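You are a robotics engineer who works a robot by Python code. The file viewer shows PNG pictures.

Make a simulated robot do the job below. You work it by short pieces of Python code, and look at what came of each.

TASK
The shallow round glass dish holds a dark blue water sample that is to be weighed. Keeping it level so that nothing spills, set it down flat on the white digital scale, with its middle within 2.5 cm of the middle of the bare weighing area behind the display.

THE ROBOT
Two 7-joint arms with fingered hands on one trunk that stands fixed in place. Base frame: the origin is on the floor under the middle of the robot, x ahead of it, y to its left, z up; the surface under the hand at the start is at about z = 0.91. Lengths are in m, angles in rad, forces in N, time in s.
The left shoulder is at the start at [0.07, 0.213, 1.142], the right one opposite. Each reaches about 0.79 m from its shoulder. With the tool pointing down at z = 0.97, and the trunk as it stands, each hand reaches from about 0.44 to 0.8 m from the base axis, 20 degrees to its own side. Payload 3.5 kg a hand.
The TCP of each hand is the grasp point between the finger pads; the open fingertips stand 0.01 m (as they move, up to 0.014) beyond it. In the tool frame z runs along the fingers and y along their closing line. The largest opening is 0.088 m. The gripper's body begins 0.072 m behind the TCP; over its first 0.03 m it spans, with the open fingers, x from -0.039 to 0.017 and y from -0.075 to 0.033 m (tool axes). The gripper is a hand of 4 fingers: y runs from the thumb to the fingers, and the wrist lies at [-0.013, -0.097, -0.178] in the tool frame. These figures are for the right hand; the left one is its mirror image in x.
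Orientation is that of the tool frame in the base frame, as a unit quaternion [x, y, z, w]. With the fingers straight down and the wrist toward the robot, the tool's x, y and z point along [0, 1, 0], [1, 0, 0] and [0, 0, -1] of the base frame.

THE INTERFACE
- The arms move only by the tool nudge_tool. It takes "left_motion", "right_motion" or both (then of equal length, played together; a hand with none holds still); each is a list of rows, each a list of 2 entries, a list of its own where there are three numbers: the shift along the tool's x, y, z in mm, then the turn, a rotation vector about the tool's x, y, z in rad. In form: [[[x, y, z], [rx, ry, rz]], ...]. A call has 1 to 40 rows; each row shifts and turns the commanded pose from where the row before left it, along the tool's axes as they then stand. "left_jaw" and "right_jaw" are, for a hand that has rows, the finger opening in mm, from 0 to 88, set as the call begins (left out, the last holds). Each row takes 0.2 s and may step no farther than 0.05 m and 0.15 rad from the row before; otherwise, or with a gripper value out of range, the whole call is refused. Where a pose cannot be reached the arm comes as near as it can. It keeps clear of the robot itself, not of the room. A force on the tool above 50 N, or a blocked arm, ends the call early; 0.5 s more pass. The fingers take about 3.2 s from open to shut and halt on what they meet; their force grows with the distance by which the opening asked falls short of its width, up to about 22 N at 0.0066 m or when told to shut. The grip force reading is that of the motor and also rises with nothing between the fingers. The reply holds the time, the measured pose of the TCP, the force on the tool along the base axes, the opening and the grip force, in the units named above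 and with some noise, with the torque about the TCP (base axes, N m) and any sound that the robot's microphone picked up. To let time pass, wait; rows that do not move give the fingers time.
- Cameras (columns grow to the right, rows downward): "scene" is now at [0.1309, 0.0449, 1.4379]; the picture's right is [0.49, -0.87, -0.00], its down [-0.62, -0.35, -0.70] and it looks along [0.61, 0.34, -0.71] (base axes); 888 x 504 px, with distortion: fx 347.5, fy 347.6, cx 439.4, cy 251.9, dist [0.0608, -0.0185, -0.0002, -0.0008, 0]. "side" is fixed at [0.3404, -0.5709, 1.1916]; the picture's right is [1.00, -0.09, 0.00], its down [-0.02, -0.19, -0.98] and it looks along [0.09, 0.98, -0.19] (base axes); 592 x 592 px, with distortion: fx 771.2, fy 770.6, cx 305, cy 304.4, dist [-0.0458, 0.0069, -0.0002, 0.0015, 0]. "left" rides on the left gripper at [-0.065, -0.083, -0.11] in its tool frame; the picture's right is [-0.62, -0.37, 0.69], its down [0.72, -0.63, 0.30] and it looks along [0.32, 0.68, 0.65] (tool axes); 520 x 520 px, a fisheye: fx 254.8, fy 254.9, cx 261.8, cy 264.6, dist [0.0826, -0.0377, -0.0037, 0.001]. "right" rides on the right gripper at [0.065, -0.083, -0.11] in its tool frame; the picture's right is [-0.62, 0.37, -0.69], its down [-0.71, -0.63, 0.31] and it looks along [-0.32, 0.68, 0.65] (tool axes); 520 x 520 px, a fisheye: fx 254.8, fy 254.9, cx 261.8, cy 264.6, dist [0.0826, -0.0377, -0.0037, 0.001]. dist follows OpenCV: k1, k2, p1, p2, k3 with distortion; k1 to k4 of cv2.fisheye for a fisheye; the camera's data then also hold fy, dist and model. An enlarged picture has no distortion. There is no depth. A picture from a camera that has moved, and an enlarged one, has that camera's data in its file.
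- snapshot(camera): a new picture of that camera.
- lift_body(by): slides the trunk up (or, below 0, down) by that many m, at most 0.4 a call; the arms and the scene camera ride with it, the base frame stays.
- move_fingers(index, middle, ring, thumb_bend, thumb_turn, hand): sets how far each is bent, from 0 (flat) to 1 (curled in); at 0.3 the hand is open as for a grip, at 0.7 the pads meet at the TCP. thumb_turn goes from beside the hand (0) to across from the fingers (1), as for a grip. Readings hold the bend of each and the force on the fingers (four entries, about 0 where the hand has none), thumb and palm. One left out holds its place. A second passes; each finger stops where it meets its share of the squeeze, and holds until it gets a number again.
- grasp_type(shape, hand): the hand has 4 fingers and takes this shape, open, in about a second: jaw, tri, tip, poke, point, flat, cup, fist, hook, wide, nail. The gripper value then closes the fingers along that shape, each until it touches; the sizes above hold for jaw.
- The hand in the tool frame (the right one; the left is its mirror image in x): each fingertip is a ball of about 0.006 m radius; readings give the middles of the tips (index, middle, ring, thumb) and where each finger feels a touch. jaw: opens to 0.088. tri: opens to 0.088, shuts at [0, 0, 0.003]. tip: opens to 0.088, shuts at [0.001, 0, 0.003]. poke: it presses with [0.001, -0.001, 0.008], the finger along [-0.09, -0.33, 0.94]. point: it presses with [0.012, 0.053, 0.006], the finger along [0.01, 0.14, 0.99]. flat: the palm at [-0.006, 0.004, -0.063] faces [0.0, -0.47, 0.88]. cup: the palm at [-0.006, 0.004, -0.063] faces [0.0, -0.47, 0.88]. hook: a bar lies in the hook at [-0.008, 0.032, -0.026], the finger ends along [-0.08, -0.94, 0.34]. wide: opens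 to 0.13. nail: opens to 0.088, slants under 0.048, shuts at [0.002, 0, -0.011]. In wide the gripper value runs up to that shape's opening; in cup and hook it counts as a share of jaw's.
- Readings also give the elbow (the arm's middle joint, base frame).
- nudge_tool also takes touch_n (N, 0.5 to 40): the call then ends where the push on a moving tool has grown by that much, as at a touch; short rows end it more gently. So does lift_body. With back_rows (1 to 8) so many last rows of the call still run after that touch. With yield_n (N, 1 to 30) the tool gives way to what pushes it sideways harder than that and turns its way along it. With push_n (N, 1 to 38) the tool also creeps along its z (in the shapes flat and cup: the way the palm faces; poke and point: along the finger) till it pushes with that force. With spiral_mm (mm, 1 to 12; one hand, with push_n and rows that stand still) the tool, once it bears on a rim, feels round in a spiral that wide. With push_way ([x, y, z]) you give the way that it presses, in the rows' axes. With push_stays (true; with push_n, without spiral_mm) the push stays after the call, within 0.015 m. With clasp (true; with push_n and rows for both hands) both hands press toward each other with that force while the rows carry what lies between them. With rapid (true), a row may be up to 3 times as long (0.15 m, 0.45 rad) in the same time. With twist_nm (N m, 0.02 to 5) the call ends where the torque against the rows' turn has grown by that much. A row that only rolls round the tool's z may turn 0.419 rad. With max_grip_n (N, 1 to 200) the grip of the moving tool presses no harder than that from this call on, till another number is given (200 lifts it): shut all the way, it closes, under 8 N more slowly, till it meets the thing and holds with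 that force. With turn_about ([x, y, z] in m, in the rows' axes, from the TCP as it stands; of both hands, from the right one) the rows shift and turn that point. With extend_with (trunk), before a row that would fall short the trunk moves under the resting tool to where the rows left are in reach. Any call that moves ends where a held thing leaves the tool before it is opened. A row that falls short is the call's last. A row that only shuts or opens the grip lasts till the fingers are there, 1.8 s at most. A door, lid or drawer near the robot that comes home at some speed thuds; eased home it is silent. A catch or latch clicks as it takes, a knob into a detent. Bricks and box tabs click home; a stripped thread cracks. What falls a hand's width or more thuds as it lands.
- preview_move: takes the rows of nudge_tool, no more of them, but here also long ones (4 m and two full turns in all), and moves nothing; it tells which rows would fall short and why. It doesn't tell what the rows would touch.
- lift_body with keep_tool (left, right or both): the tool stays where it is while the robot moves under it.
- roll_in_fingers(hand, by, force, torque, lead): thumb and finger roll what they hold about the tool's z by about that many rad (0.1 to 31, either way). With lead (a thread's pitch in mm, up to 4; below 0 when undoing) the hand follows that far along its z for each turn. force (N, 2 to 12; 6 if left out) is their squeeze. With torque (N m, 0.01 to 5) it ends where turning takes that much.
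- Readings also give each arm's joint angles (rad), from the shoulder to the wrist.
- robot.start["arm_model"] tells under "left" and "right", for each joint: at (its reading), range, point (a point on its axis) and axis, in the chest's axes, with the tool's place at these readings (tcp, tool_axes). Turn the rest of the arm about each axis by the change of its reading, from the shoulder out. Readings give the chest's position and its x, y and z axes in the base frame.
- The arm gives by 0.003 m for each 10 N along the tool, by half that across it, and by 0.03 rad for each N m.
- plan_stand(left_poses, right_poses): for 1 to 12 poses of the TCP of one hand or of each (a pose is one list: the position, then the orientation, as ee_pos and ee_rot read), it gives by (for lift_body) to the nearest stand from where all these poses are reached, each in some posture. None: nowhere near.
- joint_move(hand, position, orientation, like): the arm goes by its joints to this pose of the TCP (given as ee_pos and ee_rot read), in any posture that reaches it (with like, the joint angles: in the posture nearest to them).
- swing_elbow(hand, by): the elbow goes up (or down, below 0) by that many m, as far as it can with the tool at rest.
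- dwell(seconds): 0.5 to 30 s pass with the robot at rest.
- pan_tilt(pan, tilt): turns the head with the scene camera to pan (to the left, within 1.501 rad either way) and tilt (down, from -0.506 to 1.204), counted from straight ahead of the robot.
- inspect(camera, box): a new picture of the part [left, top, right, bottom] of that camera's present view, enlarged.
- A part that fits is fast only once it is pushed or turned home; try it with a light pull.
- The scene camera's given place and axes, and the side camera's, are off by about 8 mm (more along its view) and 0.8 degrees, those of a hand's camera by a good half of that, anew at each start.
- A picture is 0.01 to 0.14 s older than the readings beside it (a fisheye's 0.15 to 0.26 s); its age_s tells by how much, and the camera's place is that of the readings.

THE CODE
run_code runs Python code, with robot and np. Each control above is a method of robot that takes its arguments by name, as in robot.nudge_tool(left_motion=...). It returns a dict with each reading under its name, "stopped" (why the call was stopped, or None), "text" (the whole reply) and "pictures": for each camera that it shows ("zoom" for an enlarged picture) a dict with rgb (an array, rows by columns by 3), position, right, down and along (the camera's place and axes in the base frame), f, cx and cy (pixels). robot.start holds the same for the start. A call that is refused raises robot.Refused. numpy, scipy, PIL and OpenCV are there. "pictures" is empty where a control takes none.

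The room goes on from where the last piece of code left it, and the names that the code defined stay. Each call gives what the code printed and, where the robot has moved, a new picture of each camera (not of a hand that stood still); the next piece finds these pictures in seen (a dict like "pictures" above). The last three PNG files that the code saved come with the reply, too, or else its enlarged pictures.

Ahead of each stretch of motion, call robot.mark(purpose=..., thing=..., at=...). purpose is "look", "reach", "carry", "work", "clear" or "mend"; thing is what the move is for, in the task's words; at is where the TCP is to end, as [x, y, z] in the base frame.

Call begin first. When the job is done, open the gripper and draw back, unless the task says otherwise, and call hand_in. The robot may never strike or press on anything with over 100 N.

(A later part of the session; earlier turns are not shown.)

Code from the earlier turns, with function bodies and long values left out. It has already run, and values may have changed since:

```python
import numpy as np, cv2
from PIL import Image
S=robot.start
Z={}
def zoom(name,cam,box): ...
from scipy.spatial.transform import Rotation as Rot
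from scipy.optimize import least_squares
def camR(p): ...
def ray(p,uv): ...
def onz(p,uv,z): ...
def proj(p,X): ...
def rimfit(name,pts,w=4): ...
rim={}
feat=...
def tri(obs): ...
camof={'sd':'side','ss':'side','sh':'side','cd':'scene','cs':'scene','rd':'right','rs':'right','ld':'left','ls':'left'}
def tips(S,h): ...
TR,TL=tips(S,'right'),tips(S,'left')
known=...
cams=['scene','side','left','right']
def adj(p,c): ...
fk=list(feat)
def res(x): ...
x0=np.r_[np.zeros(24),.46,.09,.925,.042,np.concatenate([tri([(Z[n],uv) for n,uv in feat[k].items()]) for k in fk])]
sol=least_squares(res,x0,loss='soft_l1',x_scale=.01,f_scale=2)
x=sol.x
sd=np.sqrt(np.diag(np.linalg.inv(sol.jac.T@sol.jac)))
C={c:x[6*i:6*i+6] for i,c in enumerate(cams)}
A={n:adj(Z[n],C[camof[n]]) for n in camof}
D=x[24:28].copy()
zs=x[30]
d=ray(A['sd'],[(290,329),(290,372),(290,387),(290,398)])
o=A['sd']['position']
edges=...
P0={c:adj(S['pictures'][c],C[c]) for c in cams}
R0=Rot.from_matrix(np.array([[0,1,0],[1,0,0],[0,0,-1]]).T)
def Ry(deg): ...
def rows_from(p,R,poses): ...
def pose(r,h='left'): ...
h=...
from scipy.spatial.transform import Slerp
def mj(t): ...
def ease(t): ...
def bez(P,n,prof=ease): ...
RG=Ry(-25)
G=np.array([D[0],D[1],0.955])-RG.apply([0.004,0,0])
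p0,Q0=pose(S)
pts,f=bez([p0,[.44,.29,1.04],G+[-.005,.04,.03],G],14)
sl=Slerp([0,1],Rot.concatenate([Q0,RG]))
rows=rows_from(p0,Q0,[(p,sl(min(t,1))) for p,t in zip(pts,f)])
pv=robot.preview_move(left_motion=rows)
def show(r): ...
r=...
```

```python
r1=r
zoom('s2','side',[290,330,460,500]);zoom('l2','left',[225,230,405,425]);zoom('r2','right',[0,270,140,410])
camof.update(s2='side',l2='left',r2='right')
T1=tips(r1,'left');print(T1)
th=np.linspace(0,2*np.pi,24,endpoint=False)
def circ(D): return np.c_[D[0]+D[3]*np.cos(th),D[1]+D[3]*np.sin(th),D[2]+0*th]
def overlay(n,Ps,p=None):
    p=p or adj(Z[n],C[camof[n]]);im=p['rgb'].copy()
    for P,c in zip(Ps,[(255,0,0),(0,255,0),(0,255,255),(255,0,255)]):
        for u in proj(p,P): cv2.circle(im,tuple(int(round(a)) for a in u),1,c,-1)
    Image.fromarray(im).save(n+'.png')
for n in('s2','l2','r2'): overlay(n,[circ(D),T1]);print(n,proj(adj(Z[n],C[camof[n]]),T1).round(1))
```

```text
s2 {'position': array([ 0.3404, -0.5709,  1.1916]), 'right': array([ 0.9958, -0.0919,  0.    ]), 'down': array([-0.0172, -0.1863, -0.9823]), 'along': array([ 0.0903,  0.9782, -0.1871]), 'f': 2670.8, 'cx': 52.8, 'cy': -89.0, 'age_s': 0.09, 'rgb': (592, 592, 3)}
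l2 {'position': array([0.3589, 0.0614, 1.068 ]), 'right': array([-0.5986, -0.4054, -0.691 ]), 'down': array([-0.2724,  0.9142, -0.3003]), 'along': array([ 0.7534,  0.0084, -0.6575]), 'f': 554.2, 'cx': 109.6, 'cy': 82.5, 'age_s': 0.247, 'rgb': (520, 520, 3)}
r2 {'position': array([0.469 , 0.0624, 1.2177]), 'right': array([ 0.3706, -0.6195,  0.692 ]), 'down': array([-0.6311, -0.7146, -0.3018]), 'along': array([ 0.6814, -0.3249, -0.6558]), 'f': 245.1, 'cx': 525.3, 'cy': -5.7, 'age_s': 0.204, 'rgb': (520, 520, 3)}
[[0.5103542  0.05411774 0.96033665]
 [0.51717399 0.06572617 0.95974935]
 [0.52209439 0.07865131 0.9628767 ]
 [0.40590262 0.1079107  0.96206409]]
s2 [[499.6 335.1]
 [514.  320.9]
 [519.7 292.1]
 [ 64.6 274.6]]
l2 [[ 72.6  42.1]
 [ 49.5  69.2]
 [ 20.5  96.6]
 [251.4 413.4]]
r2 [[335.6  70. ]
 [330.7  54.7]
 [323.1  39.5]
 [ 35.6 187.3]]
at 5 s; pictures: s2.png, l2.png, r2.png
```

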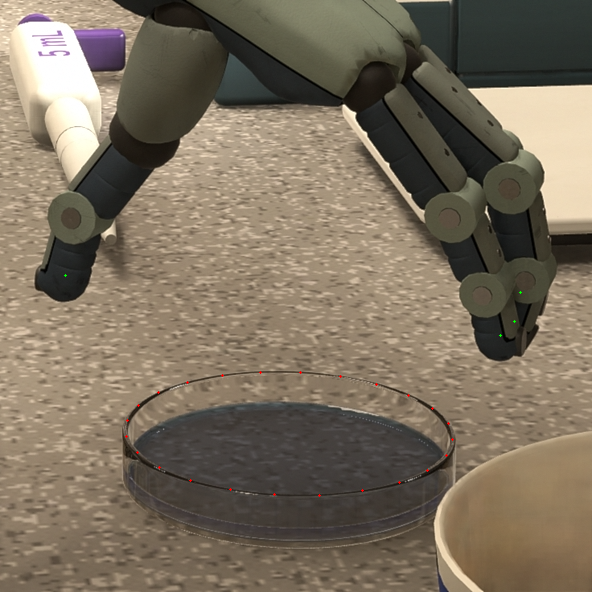

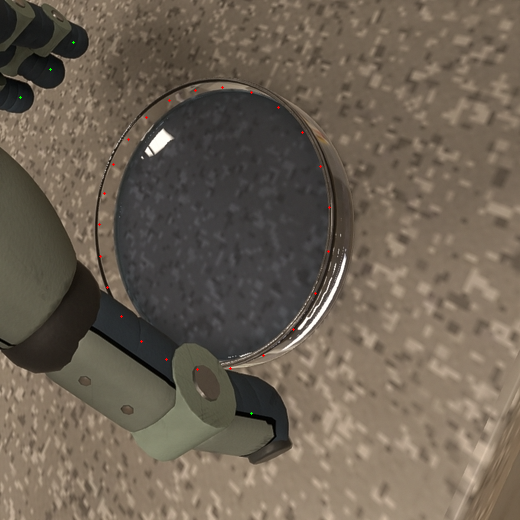

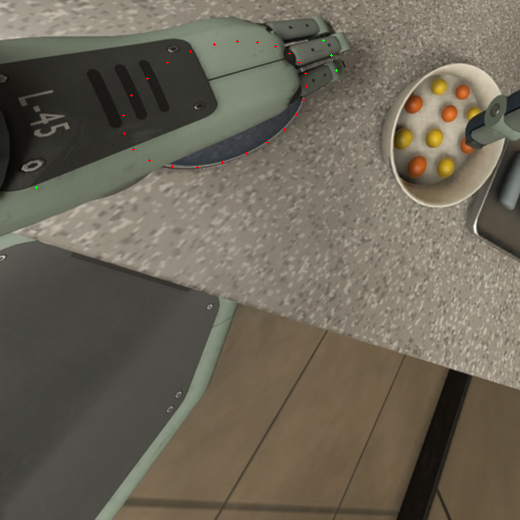

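```python
def adjc(p,cam,c):
    M=camR(p)@np.linalg.inv(camR(S['pictures'][cam]))
    return adj(p,np.r_[M@c[:3],M@c[3:]])
rim['l2']=rimfit('l2',[(97,230),(110,157),(150,103),(220,80),(290,112),(325,175),(331,235),(315,305),(280,345),(103,280)],w=3)
rim['l2']=rim['l2'][~((rim['l2'][:,1]>283)&(rim['l2'][:,0]<240))]
known+=[('s2',T1[3],(65,275)),('s2',T1[0],(498,336)),('l2',T1[0],(73,43)),('l2',T1[1],(49,72)),('l2',T1[2],(19,98))]
def res(x):
    C={c:x[6*i:6*i+6] for i,c in enumerate(cams)};A={n:adjc(Z[n],camof[n],C[camof[n]]) for n in camof}
    r=[]
    for c in cams:
        s=1 if c in('scene','side') else .55
        r+=list(C[c][:3]/(.006*s))+list(C[c][3:]/(.010*s))
    for n,X,uv in known: r+=list((proj(A[n],X)[0]-uv)/(2.5 if n in('s2','l2') else 5))
    D=x[24:28]
    for n in rim:
        P=onz(A[n],rim[n],D[2])[:,:2]; r+=list((np.linalg.norm(P-D[:2],axis=1)-D[3])/.0015)
    for i,k in enumerate(fk):
        X=x[28+3*i:31+3*i]
        for n,uv in feat[k].items(): r+=list((proj(A[n],X)[0]-uv)/1.5)
    zz=[x[30+3*i] for i,k in enumerate(fk) if k!='T']; r+=list((zz-np.mean(zz))/.0004)
    return np.array(r)
sol=least_squares(res,x,loss='soft_l1',x_scale=.01,f_scale=2);x=sol.x
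sd=np.sqrt(np.diag(np.linalg.inv(sol.jac.T@sol.jac)))
print(sol.cost);print(x[:24].reshape(4,6).round(4));print('dish',x[24:28].round(4),sd[24:28].round(4))
for i,k in enumerate(fk):print(k,x[28+3*i:31+3*i].round(4))
C={c:x[6*i:6*i+6] for i,c in enumerate(cams)};A={n:adjc(Z[n],camof[n],C[camof[n]]) for n in camof};D=x[24:28].copy();zs=x[30]
d=ray(A['sd'],[(290,329),(290,372),(290,387),(290,398)]);o=A['sd']['position']
h=np.linalg.norm(D[:2]-o[:2])-D[3]
print('rim, water, floor, bottom',o[2]+d[:,2]/np.linalg.norm(d[:,:2],axis=1)*h)
for k,v in edges.items():print(k,onz(A['cs'],v,zs).round(4).tolist())
p1,Q1=pose(r1);print('dish in tool',Q1.inv().apply(D[:3]-p1),Q1.as_matrix().round(4))
overlay('l2',[circ(D),T1],A['l2'])
```

```text
45.28553331714356
[[ 0.008  -0.0034  0.0042 -0.0182 -0.0059 -0.015 ]
 [-0.0003 -0.0007 -0.0012  0.0017  0.0041 -0.0016]
 [ 0.0015 -0.0003  0.0015 -0.0048  0.0028 -0.0023]
 [ 0.0028  0.008   0.0072 -0.016   0.0084  0.0002]]
dish [0.4633 0.0877 0.9243 0.0433] [0.0005 0.0005 0.0005 0.0001]
dBL [0.5767 0.364  0.929 ]
dBR [0.5767 0.3048 0.929 ]
dFR [0.553  0.3047 0.929 ]
dFL [0.553  0.3639 0.929 ]
spot [0.6386 0.3812 0.9289]
T [0.5645 0.2792 0.9308]
H [0.7402 0.354  0.9291]
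rim, water, floor, bottom [0.92430119 0.91558574 0.9125355  0.91029538]
left [[0.5592, 0.4167, 0.929], [0.7415, 0.4173, 0.929]]
back [[0.759, 0.3989, 0.929], [0.7592, 0.2663, 0.929]]
right [[0.7394, 0.2495, 0.929], [0.558, 0.2498, 0.929]]
front [[0.5424, 0.4003, 0.929], [0.5413, 0.2675, 0.929]]
dish in tool [0.00571526 0.00137913 0.03363645] [[ 0.4212  0.907  -0.0049]
 [ 0.907  -0.4212  0.004 ]
 [ 0.0015 -0.0061 -1.    ]]
at 5 s; pictures: l2.png
```

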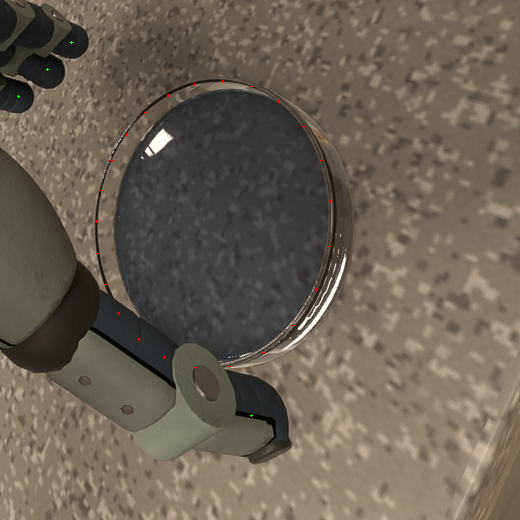

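```python
G=np.array([D[0],D[1],0.9203])-RG.apply([0.0043,0,0])
pts,f=bez([p1,[G[0],G[1],.945],G],6)
robot.mark(purpose='reach',thing='shallow round glass dish',at=G.tolist())
r=robot.nudge_tool(left_motion=rows_from(p1,Q1,[(p,Q1) for p in pts]),left_jaw=100);show(r);r2=r
print(G,tips(r,'left'))
zoom('s3','side',[300,380,450,530]);zoom('l3','left',[190,200,400,440])
```

```text
stopped None
t 7.0
left_ee_pos [0.4608, 0.0841, 0.9184]
left_ee_rot [0.843, 0.538, -0.001, -0.003]
left_ft_force [0.0, -0.1, 0.2]
left_ft_torque [0.0, -0.05, -0.01]
left_opening 0.0999
left_grip_force 0.2
left_shape wide
left_bend [0.27, 0.26, 0.25, 0.1, 0.98]
left_finger forces [0.0, 0.0, 0.0, 0.1, 0.1, 0.0]
left_fingertips [[-0.005, 0.0548, -0.0009], [0.009, 0.0558, 0.0001], [0.0226, 0.0569, -0.003], [-0.0004, -0.0564, -0.0021]]
left_joint angles [2.546, -0.168, 0.138, 2.203, -0.192, 0.305, -0.206]
left_elbow [0.254, 0.1605, 1.3674]
[0.46147539 0.08383961 0.9203    ] [[0.50840045 0.0564823  0.91895616]
 [0.51519888 0.06876285 0.91797164]
 [0.52193969 0.08062218 0.9210858 ]
 [0.40948882 0.10748191 0.92084526]]
s3 {'position': array([ 0.3404, -0.5709,  1.1916]), 'right': array([ 0.9958, -0.0919,  0.    ]), 'down': array([-0.0172, -0.1863, -0.9823]), 'along': array([ 0.0903,  0.9782, -0.1871]), 'f': 3019.3, 'cx': 20.8, 'cy': -296.4, 'age_s': 0.093, 'rgb': (592, 592, 3)}
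l3 {'position': array([0.3599, 0.063 , 1.0299]), 'right': array([-0.5986, -0.4065, -0.6903]), 'down': array([-0.2742,  0.9136, -0.3002]), 'along': array([ 0.7526,  0.0096, -0.6584]), 'f': 447.1, 'cx': 178.7, 'cy': 125.1, 'age_s': 0.251, 'rgb': (520, 520, 3)}
at 7 s; pictures: scene, left, side, s3.png, l3.png
```

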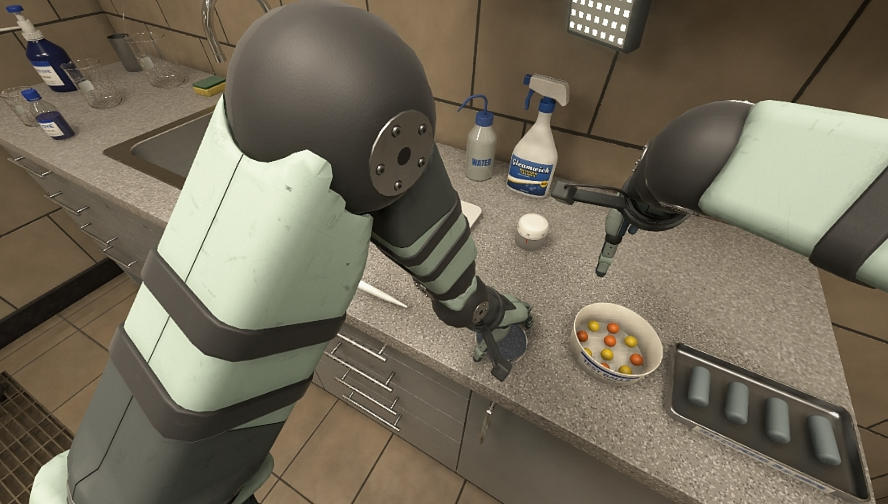

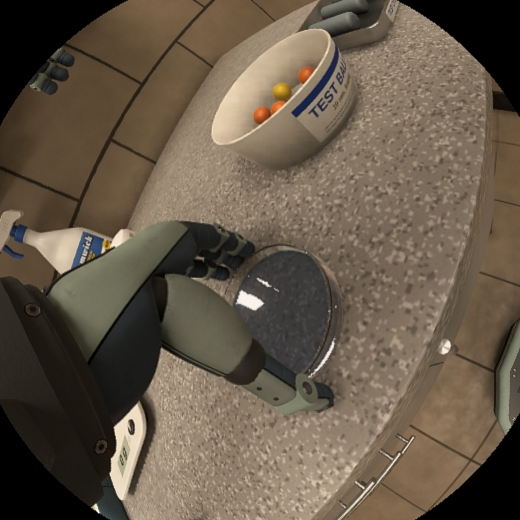

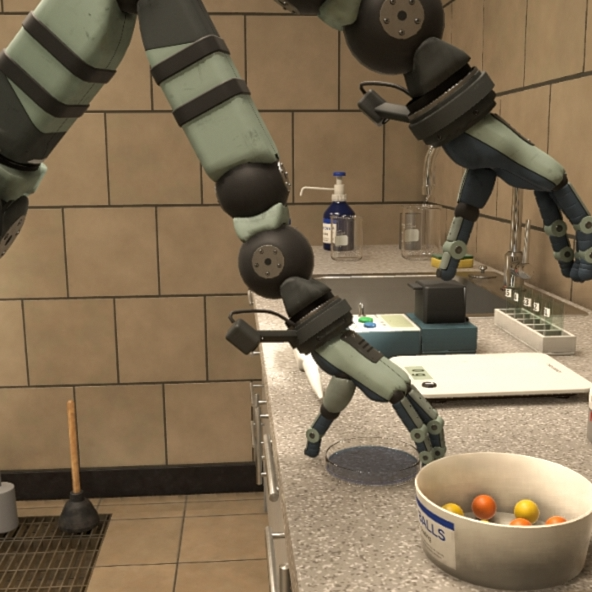

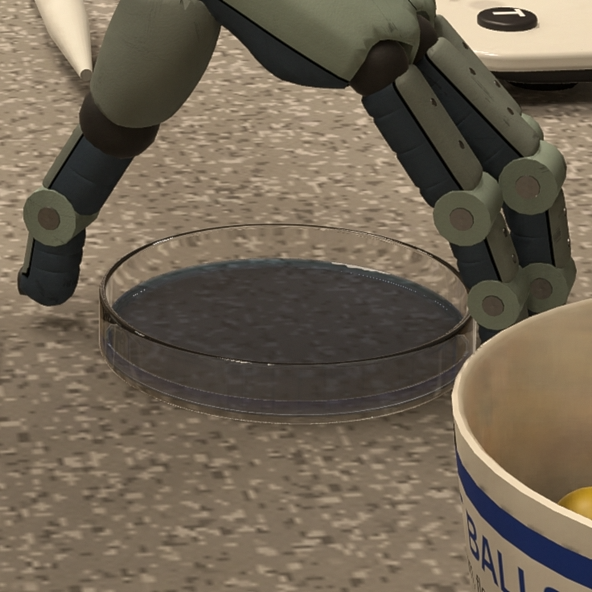

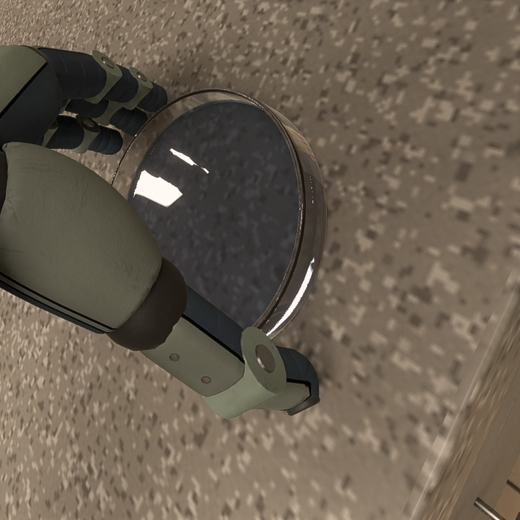

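```python
def meanpose(n=6):
    P=[];Q=[]
    for i in range(n):
        s=robot.snapshot(camera='left')
        if 'left_ee_pos' in s: P.append(s['left_ee_pos']);Q.append(s['left_ee_rot'])
        else:
            p=s['pictures']['left'];R=camR(p)@np.linalg.inv(camR(S['pictures']['left']))@pose(S)[1].as_matrix()
            P.append(p['position']-R@[-0.065,-0.083,-0.11]);Q.append(Rot.from_matrix(R).as_quat())
    print(np.round(P,4));return np.mean(P,0),Rot.from_quat(Q).mean()
p2,Q2=meanpose();print(p2,Q2.as_matrix().round(4))
camof.update(s3='side',l3='left')
q=adjc(Z['s3'],'side',C['side']);print(proj(q,Q2.apply(r2['left_fingertips'])+p2))
q=adjc(Z['l3'],'left',C['left'])
rr=rimfit('l3',[(114,177),(140,125),(175,98),(215,89),(262,104),(291,150),(302,205),(295,270),(270,322)],w=3)
rr=rr[~((rr[:,1]>175)&(rr[:,0]<270))]
f=least_squares(lambda d:np.linalg.norm(onz(q,rr,d[2])[:,:2]-d[:2],axis=1)-D[3],D[:3],loss='soft_l1',f_scale=3e-4);print(f.x,f.fun.std())
```

```text
[[0.4618 0.0874 0.9192]
 [0.4618 0.0874 0.9192]
 [0.4618 0.0874 0.9192]
 [0.4618 0.0874 0.9192]
 [0.4618 0.0874 0.9192]
 [0.4618 0.0874 0.9192]]
[0.46175179 0.08739866 0.91924826] [[ 0.4188  0.9081 -0.0067]
 [ 0.9081 -0.4188  0.0013]
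 [-0.0016 -0.0066 -1.    ]]
[[509.66288669 346.69631524]
 [524.8861477  328.75544338]
 [540.29411027 295.6176226 ]
 [ 51.3325848  272.83916239]]
[0.46228119 0.08816729 0.92458435] 0.00038634876108474786
at 7 s; pictures: none, as the robot has not moved
```

```python
robot.mark(purpose='reach',thing='shallow round glass dish',at=[0.461,0.084,0.919])
r=robot.nudge_tool(left_motion=[[[0,0,-0.3],[0,0,0]]]+[[[0,0,0],[0,0,0]]]*5,left_jaw=70,max_grip_n=6);print(r['text']);r3=r
print(tips(r,'left'))
zoom('s4','side',[300,380,450,530]);zoom('l4','left',[190,200,400,440])
```

```text
t: 8.9
left_ee_pos: [0.4606, 0.0834, 0.9212]
left_ee_rot: [0.843, 0.538, -0.001, -0.002]
left_ft_force: [1.6, 0.2, 2.8]
left_mean force: [0.13, -0.13, 3.02]
left_ft_torque: [-0.06, -0.02, 0.01]
left_opening: 0.0846
left_grip_force: 6.1
left_shape: wide
left_bend: [0.31, 0.32, 0.37, 0.32, 0.97]
left_finger forces: [6.2, 1.2, 0.8, 0.0, 7.3, 0.1]
left_fingertips: [[-0.0043, 0.0477, 0.0026], [0.0099, 0.0484, 0.0042], [0.0233, 0.0438, 0.0004], [0.0002, -0.05, 0.0007]]
left_touch: [[-0.0053, 0.0408, -0.0035], [0.0097, 0.0432, 0.0041], [0.0203, 0.0377, 0.0003], [-0.0008, -0.0439, -0.003]]
left_joint angles: [2.552, -0.166, 0.138, 2.201, -0.192, 0.302, -0.204]
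left_elbow: [0.2568, 0.1594, 1.3682]
right_ee_pos: [0.5507, -0.0029, 1.1075]
right_ee_rot: [0.707, 0.708, -0.001, 0.0]
right_ft_force: [0.0, -0.2, -0.7]
right_mean force: [0.0, 0.41, 0.03]
right_ft_torque: [0.0, -0.02, -0.03]
right_opening: 0.0875
right_grip_force: 0.0
right_shape: jaw
right_bend: [0.3, 0.3, 0.3, 0.3, 0.97]
right_finger forces: [0.0, 0.1, 0.1, 0.0, 0.0, 0.0]
right_fingertips: [[0.0056, 0.0497, 0.0018], [-0.0095, 0.0498, 0.0031], [-0.0232, 0.05, 0.0009], [-0.0007, -0.05, 0.0018]]
right_joint angles: [2.522, -0.01, 0.899, 1.508, 0.913, -0.342, -0.042]
right_elbow: [0.2592, -0.1871, 1.3741]
left joints allow a turn about the tool's z of: [3.142, -0.175]
trunk travel left (down, up): [-0.705, 0.135]
chest position: [0.003, 0.0002, 1.1423]
chest axes: [[1.0, 0.0, -0.0028], [0.0, 1.0, -0.0001], [0.0028, 0.0001, 1.0]]
head pan, tilt: [0.515, 0.794]
[[0.50204172 0.05941657 0.91838587]
 [0.50865103 0.0720046  0.91678939]
 [0.51013716 0.08608679 0.92061606]
 [0.41533279 0.10464104 0.92072248]]
s4 {'position': array([ 0.3404, -0.5709,  1.1916]), 'right': array([ 0.9958, -0.0919,  0.    ]), 'down': array([-0.0172, -0.1863, -0.9823]), 'along': array([ 0.0903,  0.9782, -0.1871]), 'f': 3019.3, 'cx': 20.8, 'cy': -296.4, 'age_s': 0.098, 'rgb': (592, 592, 3)}
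l4 {'position': array([0.3598, 0.0608, 1.0315]), 'right': array([-0.5972, -0.4077, -0.6908]), 'down': array([-0.2734,  0.9131, -0.3026]), 'along': array([ 0.7541,  0.0081, -0.6568]), 'f': 447.1, 'cx': 178.7, 'cy': 125.1, 'age_s': 0.222, 'rgb': (520, 520, 3)}
at 9 s; pictures: scene, left, side, s4.png, l4.png
```

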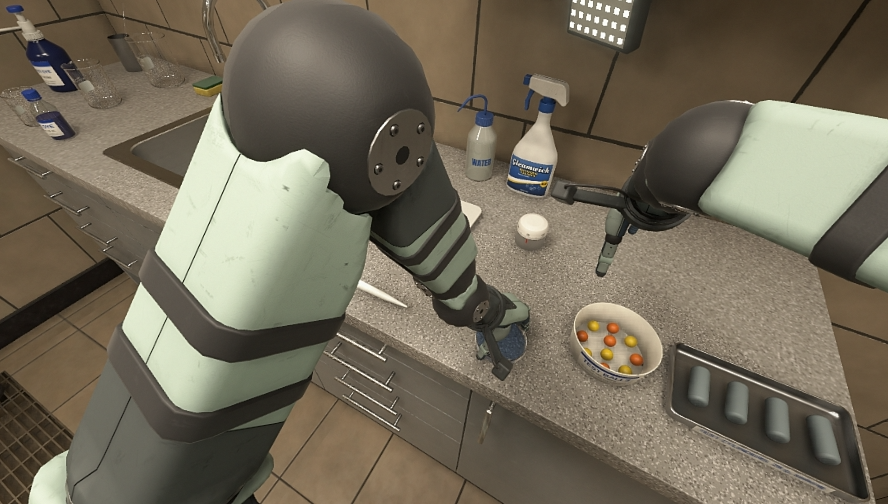

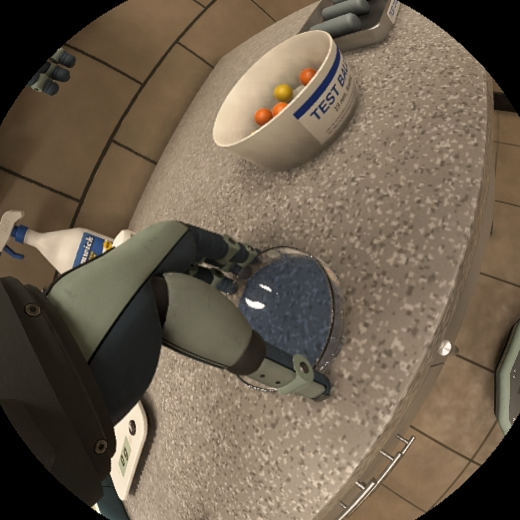

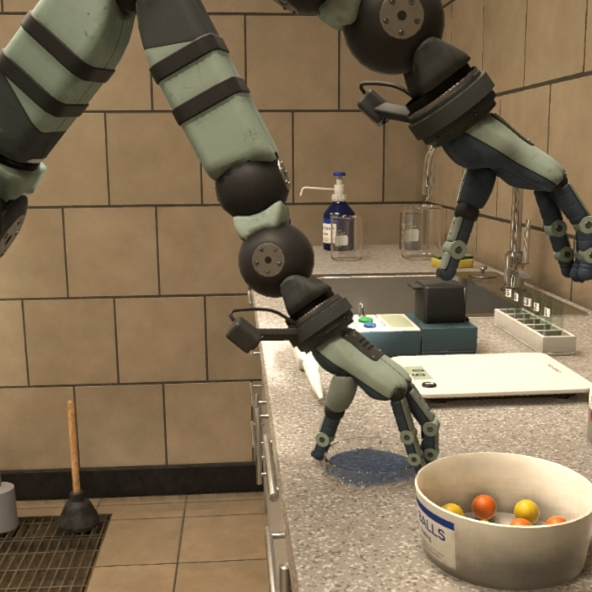

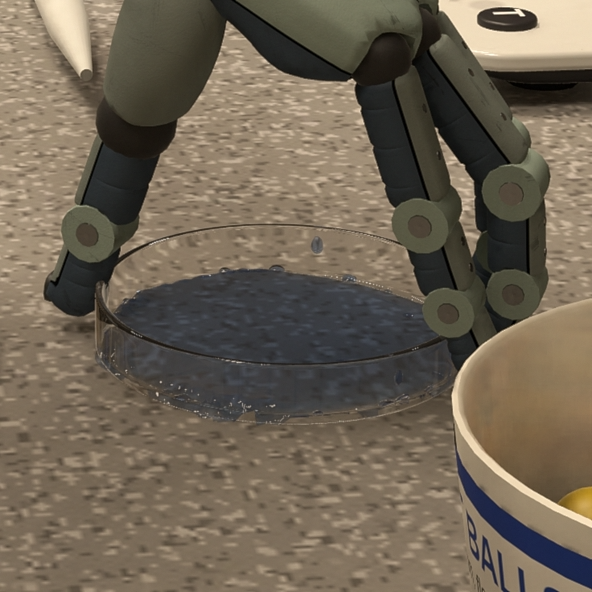

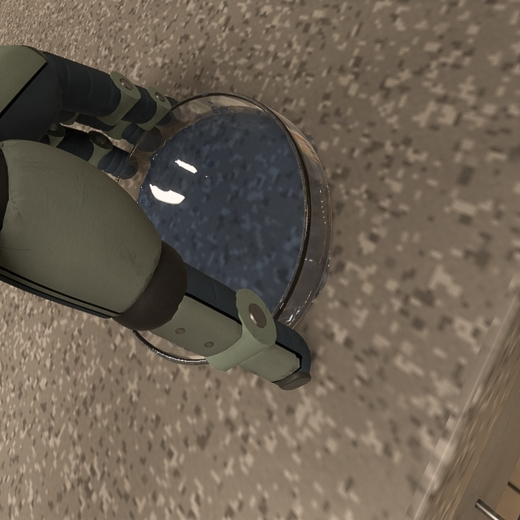

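```python
p3,Q3=pose(r3)
SC=np.array([0.665,0.334])
robot.mark(purpose='carry',thing='shallow round glass dish',at=[0.663,0.331,0.939])
def rel(Q,d,n,prof=ease):
    f=np.diff(prof(np.arange(n+1)/n));v=Q.inv().apply(d)*1000
    return [[(v*a).tolist(),[0,0,0]] for a in f]
r=robot.nudge_tool(left_motion=rel(Q3,[0,0,.008],5));show(r);r4=r
zoom('s5','side',[300,380,450,530]);zoom('l5','left',[190,200,400,440])
```

```text
stopped None
t 10.3
left_ee_pos [0.4608, 0.0853, 0.9266]
left_ee_rot [0.843, 0.538, -0.001, -0.003]
left_ft_force [0.4, -0.3, -0.4]
left_ft_torque [-0.02, -0.02, -0.02]
left_opening 0.0845
left_grip_force 6.3
left_shape wide
left_bend [0.31, 0.32, 0.37, 0.32, 0.98]
left_finger forces [5.3, 1.3, 0.8, 0.0, 7.0, 0.0]
left_fingertips [[-0.0053, 0.0471, 0.0029], [0.0099, 0.0484, 0.0042], [0.0233, 0.0438, 0.0004], [0.0002, -0.05, 0.0007]]
left_touch [[-0.0054, 0.041, -0.0022], [0.0099, 0.043, 0.0037], [0.0212, 0.0372, 0.0002], [-0.0007, -0.0442, -0.0029]]
left_joint angles [2.576, -0.164, 0.141, 2.206, -0.192, 0.279, -0.201]
left_elbow [0.2487, 0.1608, 1.372]
s5 {'position': array([ 0.3404, -0.5709,  1.1916]), 'right': array([ 0.9958, -0.0919,  0.    ]), 'down': array([-0.0172, -0.1863, -0.9823]), 'along': array([ 0.0903,  0.9782, -0.1871]), 'f': 3019.3, 'cx': 20.8, 'cy': -296.4, 'age_s': 0.089, 'rgb': (592, 592, 3)}
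l5 {'position': array([0.3595, 0.0616, 1.039 ]), 'right': array([-0.5995, -0.4057, -0.69  ]), 'down': array([-0.2714,  0.914 , -0.3015]), 'along': array([ 0.753 ,  0.0065, -0.6581]), 'f': 447.1, 'cx': 178.7, 'cy': 125.1, 'age_s': 0.241, 'rgb': (520, 520, 3)}
at 12 s; pictures: scene, left, side, s5.png, l5.png
```

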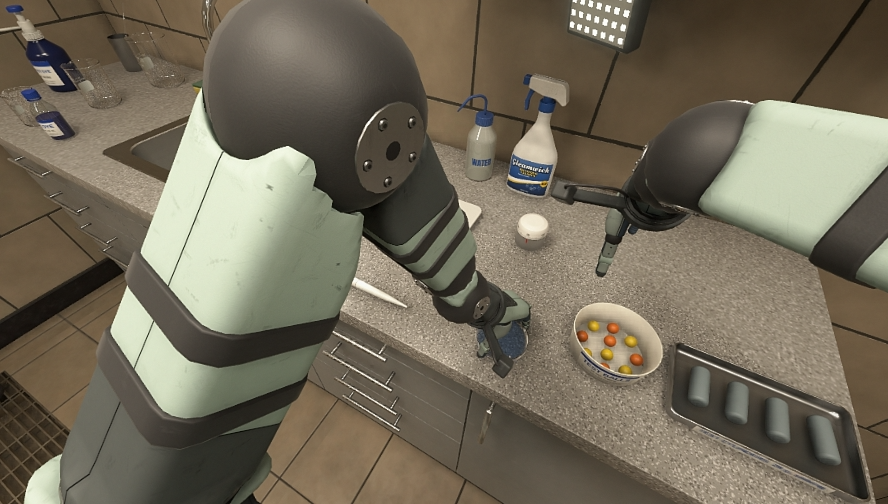

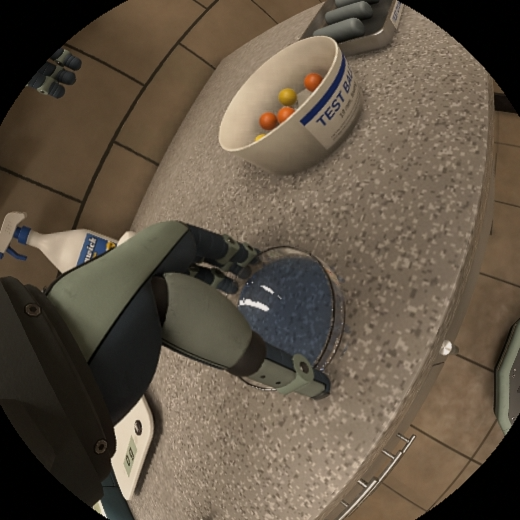

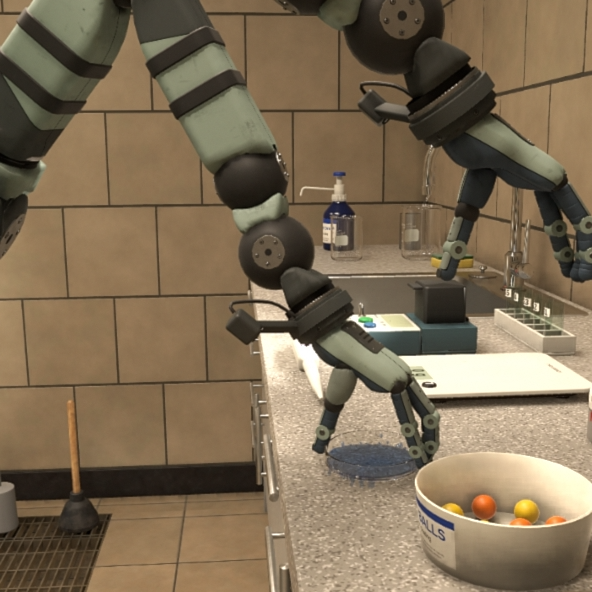

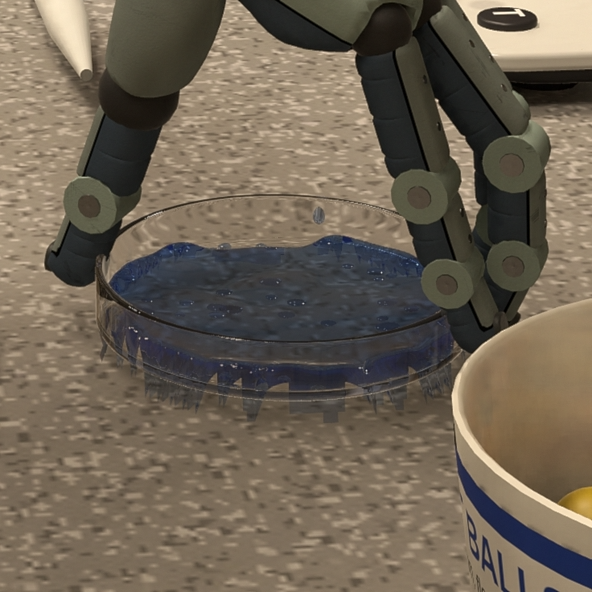

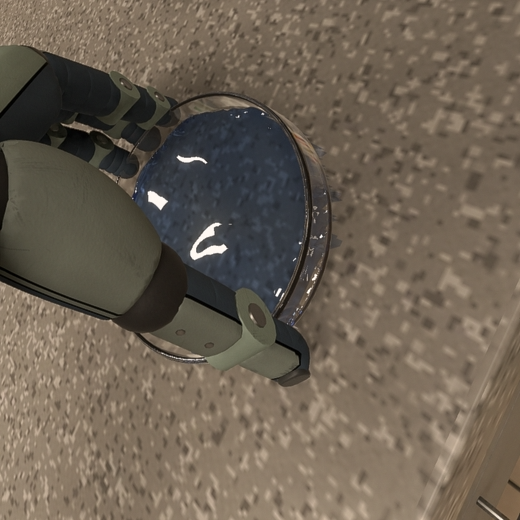

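```python
def fit3(obs,c0):
    def f(v):
        n=np.array([v[3],v[4],1.]);n/=np.linalg.norm(n);out=[]
        for q,uv in obs:
            d=ray(q,uv);o=q['position'];P=o+d*(((v[:3]-o)@n)/(d@n))[:,None]
            out+=list(np.linalg.norm(P-v[:3],axis=1)-D[3])
        return np.array(out)
    s=least_squares(f,np.r_[c0,0,0],loss='soft_l1',f_scale=2e-4);return s.x,s.fun.std()
a=rimfit('s5',[(101,270),(135,222),(200,202),(280,195),(370,207),(466,290),(400,329),(290,341),(200,331),(130,305)],w=3)
a=a[(a[:,0]<385)&(a[:,0]>130)|((a[:,1]>290)&(a[:,0]<430))]
b=rimfit('l5',[(118,180),(180,104),(225,94),(270,110),(297,155),(306,210),(298,275),(280,315),(185,360),(145,344)],w=3)
b=b[(b[:,0]>178)&(b[:,1]<125)|(b[:,0]>278)&(b[:,1]<315)|(b[:,1]>340)&(b[:,0]<200)&(b[:,0]>142)]
qs=adjc(Z['s5'],'side',C['side']);ql=adjc(Z['l5'],'left',C['left'])
for ob in([(qs,a)],[(ql,b)],[(qs,a),(ql,b)],[(A['sd'],rim['sd'])]):
    v,e=fit3(ob,D[:3]+[0,0,.007]);print(v[:3].round(4),np.degrees(v[3:]).round(1),e)
zoom('s6','side',[315,405,425,515])
```

```text
[0.4603 0.075  0.9358] [-0.5 -1. ] 0.0002605025873938469
[0.462  0.0869 0.9307] [-0.5 -1.2] 0.00022963489532198782
[0.4619 0.0869 0.9312] [-0.6 -1.5] 0.0003345458816115434
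[0.4627 0.0852 0.9253] [-0.1  0.1] 0.0003012945238196099
s6 {'position': array([ 0.3404, -0.5709,  1.1916]), 'right': array([ 0.9958, -0.0919,  0.    ]), 'down': array([-0.0172, -0.1863, -0.9823]), 'along': array([ 0.0903,  0.9782, -0.1871]), 'f': 4116.3, 'cx': -51.8, 'cy': -537.9, 'age_s': 0.085, 'rgb': (592, 592, 3)}
at 12 s; pictures: s6.png
```

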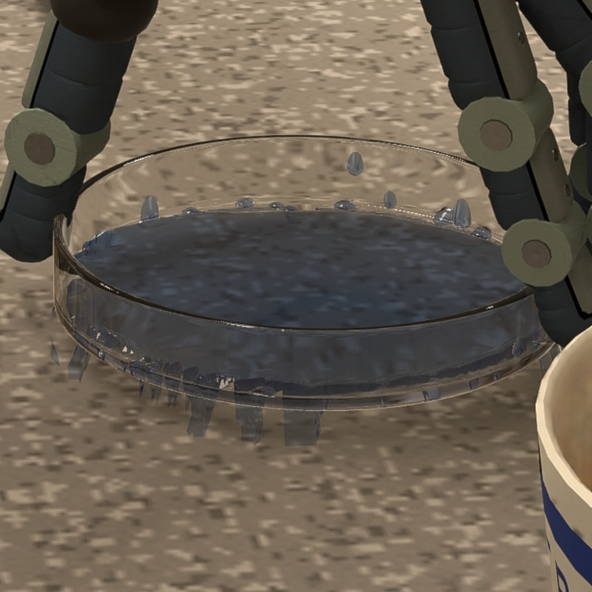

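```python
p4=np.array([0.4607,0.0843,0.9272]);Q4=pose(r4)[1]
off=np.array([0.4619,0.0869])-p4[:2]
E=np.r_[SC-off,0.9485]
pts,f=bez([p4,p4+[0,0,.05],p4+[.02,.025,.065],E+[-.02,-.025,.04],E+[0,0,.03],E],40)
cor=np.array([-0.020,0.008,0])
ps=[(p,Rot.from_rotvec(cor*min(1,t*3))*Q4) for p,t in zip(pts,f)]
rows=rows_from(p4,Q4,ps);print(pts[::3].round(3))
pv=robot.preview_move(left_motion=rows);print(pv['text'])
if 'every row is in reach' in pv['text']:
    robot.mark(purpose='carry',thing='shallow round glass dish',at=[float(E[0]),float(E[1]),0.939])
    r=robot.nudge_tool(left_motion=rows);show(r);r5=r
    zoom('s7','side',[430,300,560,430]);zoom('l7','left',[130,170,450,500]);zoom('c7','scene',[440,270,560,390])
```

```text
[[0.461 0.084 0.928]
 [0.461 0.085 0.936]
 [0.465 0.09  0.952]
 [0.479 0.106 0.967]
 [0.499 0.131 0.975]
 [0.523 0.16  0.98 ]
 [0.549 0.192 0.983]
 [0.576 0.225 0.983]
 [0.602 0.256 0.982]
 [0.625 0.284 0.979]
 [0.644 0.308 0.973]
 [0.658 0.325 0.965]
 [0.664 0.331 0.953]
 [0.664 0.331 0.948]]
every row is in reach
left fingertips at the last pose, as now bent (base frame): [[0.706, 0.307, 0.947], [0.711, 0.32, 0.946], [0.714, 0.334, 0.949], [0.62, 0.352, 0.947]]
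stopped None
t 20.8
left_ee_pos [0.6657, 0.3325, 0.951]
left_ee_rot [0.843, 0.538, -0.007, 0.007]
left_ft_force [0.6, 0.2, -0.7]
left_ft_torque [0.01, -0.02, 0.03]
left_opening 0.0841
left_grip_force 6.1
left_shape wide
left_bend [0.31, 0.31, 0.36, 0.32, 0.98]
left_finger forces [4.5, 1.7, 1.1, 0.0, 7.2, 0.0]
left_fingertips [[-0.0052, 0.0482, 0.0028], [0.0079, 0.0483, 0.003], [0.023, 0.044, 0.0009], [0.0013, -0.0482, 0.0019]]
left_touch [[-0.005, 0.0419, -0.0022], [0.009, 0.0436, 0.0034], [0.022, 0.0392, 0.0004], [0.0003, -0.0435, -0.0013]]
left_joint angles [2.08, 0.389, -0.098, 1.018, -0.447, -0.531, -0.513]
left_elbow [0.321, 0.3254, 1.2509]
s7 {'position': array([ 0.3404, -0.5709,  1.1916]), 'right': array([ 0.9958, -0.0919,  0.    ]), 'down': array([-0.0172, -0.1863, -0.9823]), 'along': array([ 0.0903,  0.9782, -0.1871]), 'f': 3481.2, 'cx': -564.6, 'cy': 20.6, 'age_s': 0.089, 'rgb': (592, 592, 3)}
l7 {'position': array([0.5629, 0.3098, 1.0615]), 'right': array([-0.5994, -0.4216, -0.6804]), 'down': array([-0.2734,  0.9068, -0.3209]), 'along': array([ 0.7523, -0.0064, -0.6589]), 'f': 177.3, 'cx': 139.5, 'cy': 139.5, 'age_s': 0.247, 'rgb': (520, 520, 3)}
c7 {'position': array([0.1322, 0.0454, 1.4382]), 'right': array([ 4.928e-01, -8.701e-01, -7.000e-04]), 'down': array([-0.6228, -0.3522, -0.6987]), 'along': array([ 0.6077,  0.3448, -0.7154]), 'f': 1474.5, 'cx': 188.2, 'cy': -76.3, 'age_s': 0.088, 'rgb': (505, 888, 3)}
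at 22 s; pictures: scene, left, side, s7.png, l7.png, c7.png
```

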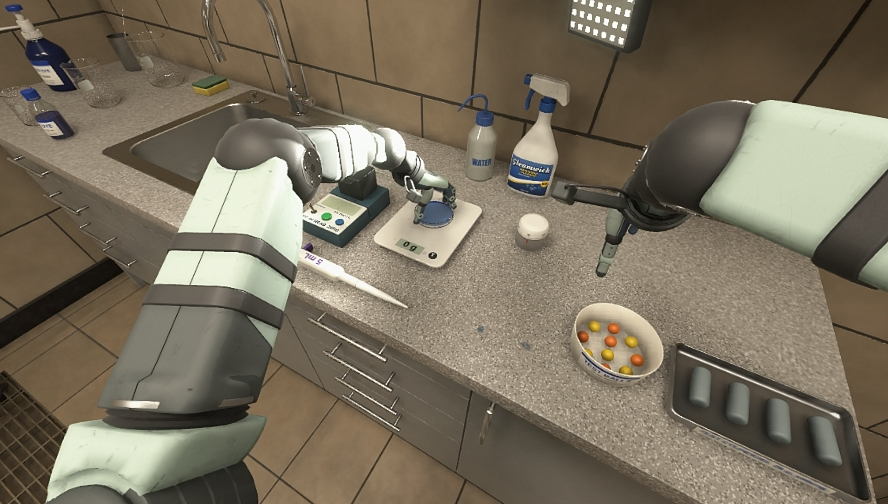

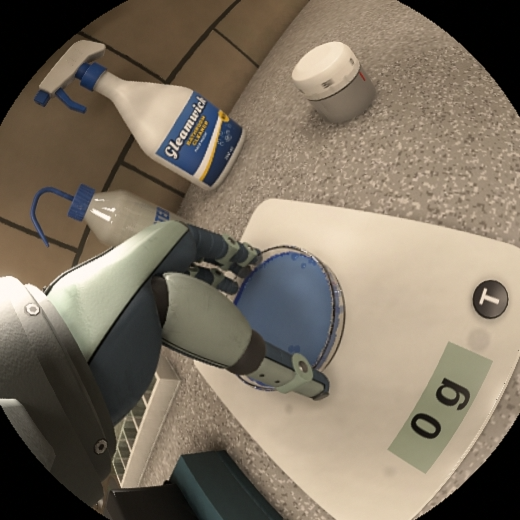

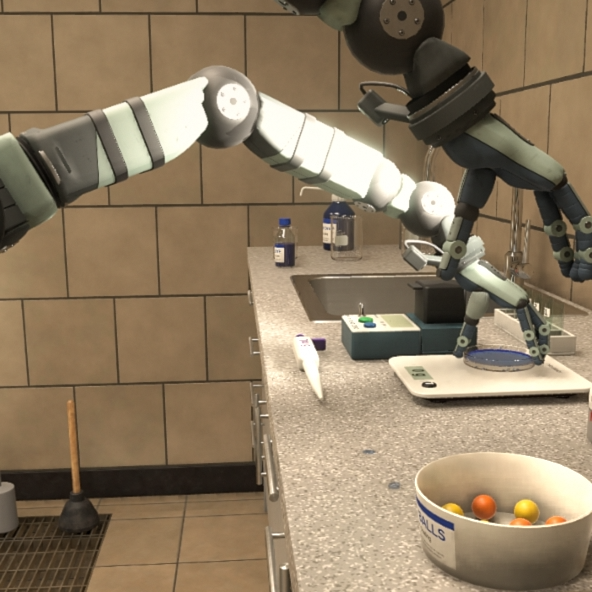

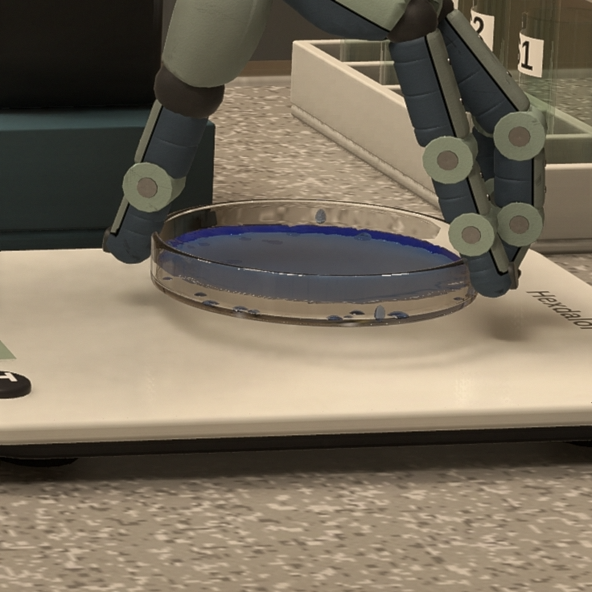

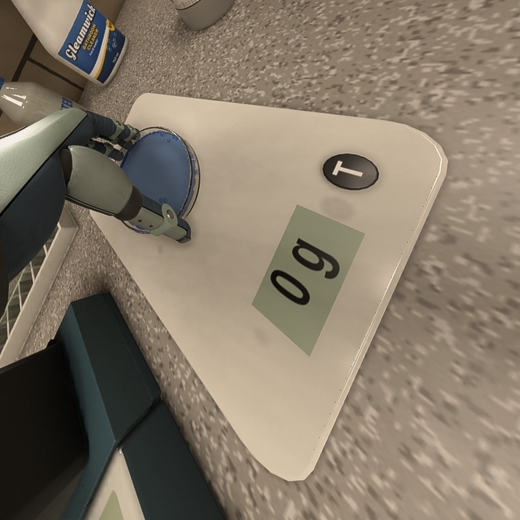

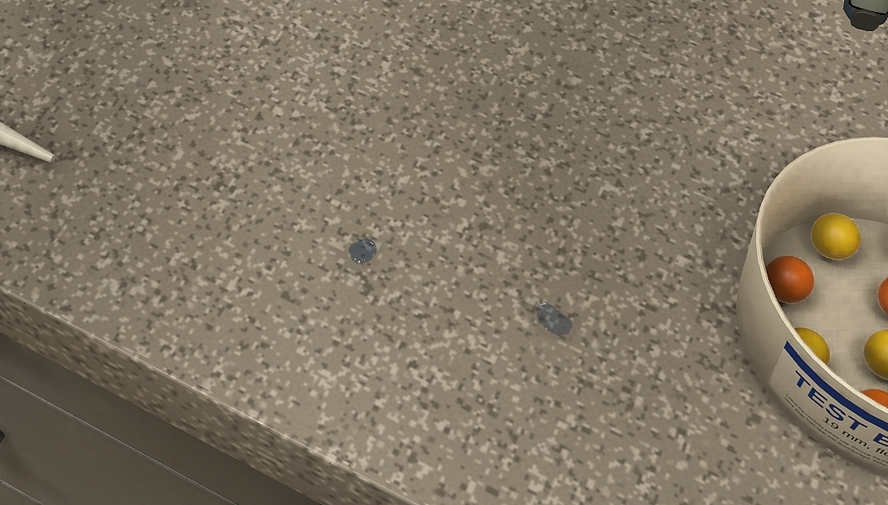

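```python
zoom('s8','side',[450,310,550,410]);zoom('l8','left',[190,200,400,440]);zoom('c8','scene',[395,175,480,260])
```

```text
s8 {'position': array([ 0.3404, -0.5709,  1.1916]), 'right': array([ 0.9958, -0.0919,  0.    ]), 'down': array([-0.0172, -0.1863, -0.9823]), 'along': array([ 0.0903,  0.9782, -0.1871]), 'f': 4527.6, 'cx': -852.1, 'cy': -32.2, 'age_s': 0.09, 'rgb': (592, 592, 3)}
l8 {'position': array([0.5629, 0.3098, 1.0615]), 'right': array([-0.5994, -0.4216, -0.6804]), 'down': array([-0.2734,  0.9068, -0.3209]), 'along': array([ 0.7523, -0.0064, -0.6589]), 'f': 447.1, 'cx': 178.7, 'cy': 125.1, 'age_s': 0.247, 'rgb': (520, 520, 3)}
c8 {'position': array([0.1322, 0.0454, 1.4382]), 'right': array([ 4.928e-01, -8.701e-01, -7.000e-04]), 'down': array([-0.6228, -0.3522, -0.6987]), 'along': array([ 0.6077,  0.3448, -0.7154]), 'f': 2069.3, 'cx': 455.1, 'cy': 456.5, 'age_s': 0.088, 'rgb': (505, 888, 3)}
at 22 s; pictures: s8.png, l8.png, c8.png
```

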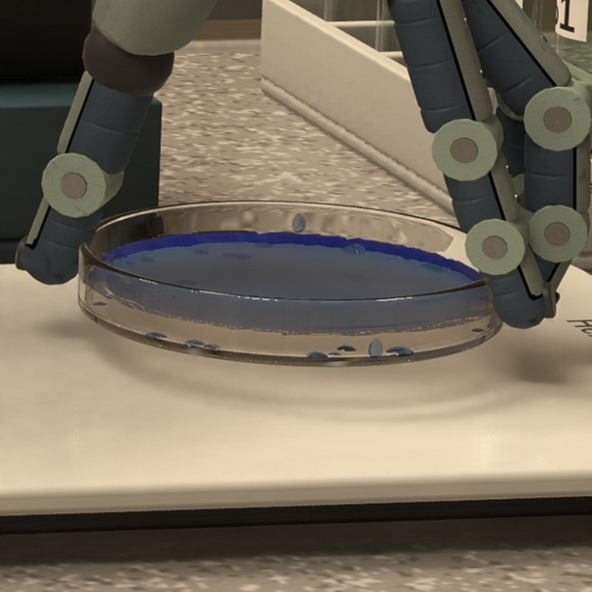

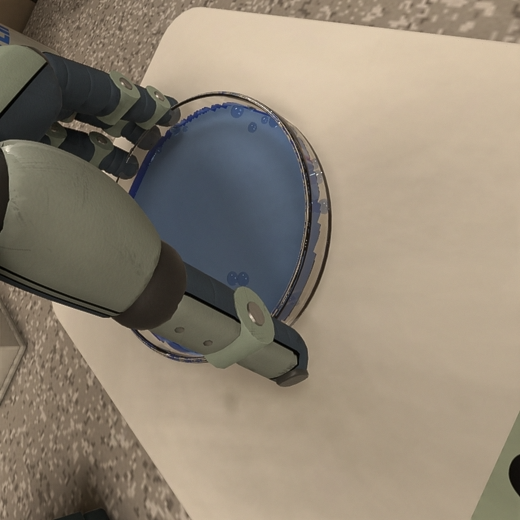

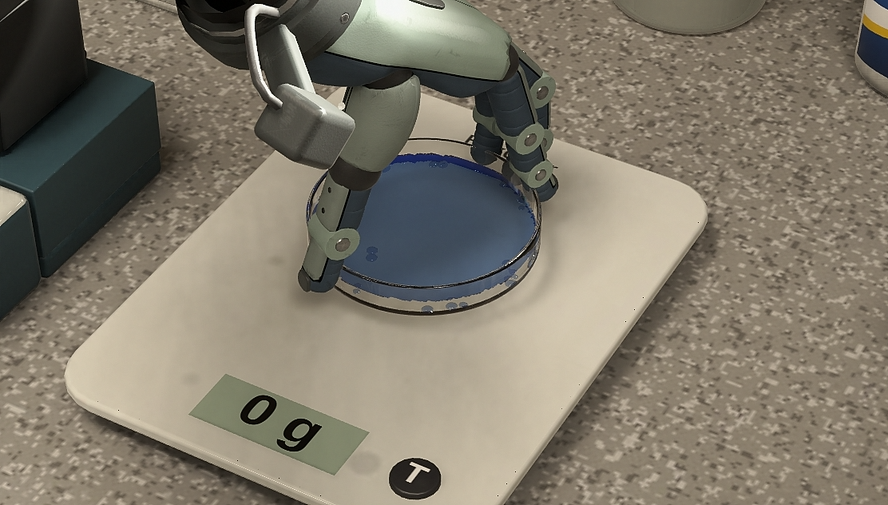

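```python
a=rimfit('s8',[(82,245),(130,214),(200,203),(280,201),(370,210),(450,226),(498,265),(440,293),(320,300),(220,294),(130,274)],w=3)
a=a[(a[:,0]<450)&(a[:,0]>105)]
b=rimfit('l8',[(118,180),(180,104),(225,94),(270,110),(297,155),(306,210),(298,275),(280,315),(185,360),(145,344)],w=3)
b=b[(b[:,0]>178)&(b[:,1]<125)|(b[:,0]>278)&(b[:,1]<315)|(b[:,1]>340)&(b[:,0]<200)&(b[:,0]>142)]
qs=adjc(Z['s8'],'side',C['side']);ql=adjc(Z['l8'],'left',C['left'])
for ob in([(qs,a)],[(ql,b)],[(qs,a),(ql,b)]):
    v,e=fit3(ob,[.666,.334,.954]);print(v[:3].round(4),np.degrees(v[3:]).round(1),e)
q7=adjc(Z['l7'],'left',C['left'])
for z in(.928,.929,.930):print(onz(q7,[(251,305),(297,205),(364,233),(310,356),(350,171)],z).round(4).tolist())
print(pose(r5)[1].as_matrix().round(4))
```

```text
[0.6649 0.3281 0.9542] [-0.4  0.4] 0.0003529190927240758
[0.6668 0.3333 0.9507] [-2.6  1. ] 0.00023960543551680862
[0.6658 0.3331 0.953 ] [-0.5  0.3] 0.0006594383021139961
[[0.5753, 0.3644, 0.928], [0.5751, 0.304, 0.928], [0.5514, 0.3035, 0.928], [0.5511, 0.3635, 0.928], [0.5627, 0.2778, 0.928]]
[[0.5752, 0.3639, 0.929], [0.575, 0.304, 0.929], [0.5515, 0.3036, 0.929], [0.5512, 0.3631, 0.929], [0.5627, 0.278, 0.929]]
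[[0.5751, 0.3635, 0.93], [0.5749, 0.304, 0.93], [0.5516, 0.3036, 0.93], [0.5513, 0.3627, 0.93], [0.5627, 0.2783, 0.93]]
[[ 0.4211  0.907  -0.0043]
 [ 0.9068 -0.4211 -0.0193]
 [-0.0193  0.0043 -0.9998]]
at 22 s; pictures: none, as the robot has not moved
```

```python
p5,Q5=pose(r5)
dz=np.cumsum([.4,1.0,1.5,1.7,1.6,1.3,1.0,.7,.6,.5,.5,.4,.4])/1000
ps=[(p5-[0,0,d],Rot.from_rotvec(np.array([.008,.004,0])*min(1,d/.0075))*Q5) for d in dz]
robot.mark(purpose='carry',thing='shallow round glass dish',at=[0.665,0.332,0.939])
r=robot.nudge_tool(left_motion=rows_from(p5,Q5,ps),touch_n=2);show(r);r6=r
zoom('s9','side',[450,310,550,410]);zoom('c9','scene',[395,175,480,260])
```

```text
stopped stopped in row 13 (left hand): the force on the tool changed by as much as was asked; the commanded pose now lies on the row's line, as far along as the tool got
t 24.7
left_ee_pos [0.6637, 0.3301, 0.9395]
left_ee_rot [0.843, 0.538, -0.008, 0.002]
left_ft_force [0.5, 0.0, 0.4]
left_ft_torque [0.01, 0.04, -0.01]
left_opening 0.0846
left_grip_force 5.7
left_shape wide
left_bend [0.31, 0.31, 0.36, 0.23, 0.98]
left_finger forces [4.4, 2.1, 1.4, 0.0, 7.4, 0.1]
left_fingertips [[-0.0052, 0.0482, 0.0028], [0.0079, 0.0483, 0.003], [0.023, 0.044, 0.0009], [-0.0009, -0.0492, 0.0015]]
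left_touch [[-0.0047, 0.0419, -0.0032], [0.0094, 0.0438, 0.0032], [0.0209, 0.0403, -0.0003], [-0.0007, -0.0433, -0.0021]]
left_joint angles [2.059, 0.384, -0.098, 1.012, -0.445, -0.518, -0.517]
left_elbow [0.3243, 0.3257, 1.2433]
s9 {'position': array([ 0.3404, -0.5709,  1.1916]), 'right': array([ 0.9958, -0.0919,  0.    ]), 'down': array([-0.0172, -0.1863, -0.9823]), 'along': array([ 0.0903,  0.9782, -0.1871]), 'f': 4527.6, 'cx': -852.1, 'cy': -32.2, 'age_s': 0.085, 'rgb': (592, 592, 3)}
c9 {'position': array([0.1321, 0.0453, 1.4383]), 'right': array([ 4.928e-01, -8.701e-01, -8.000e-04]), 'down': array([-0.6227, -0.3521, -0.6988]), 'along': array([ 0.6078,  0.3449, -0.7153]), 'f': 2069.3, 'cx': 455.1, 'cy': 456.5, 'age_s': 0.084, 'rgb': (505, 888, 3)}
at 26 s; pictures: scene, left, side, s9.png, c9.png
```

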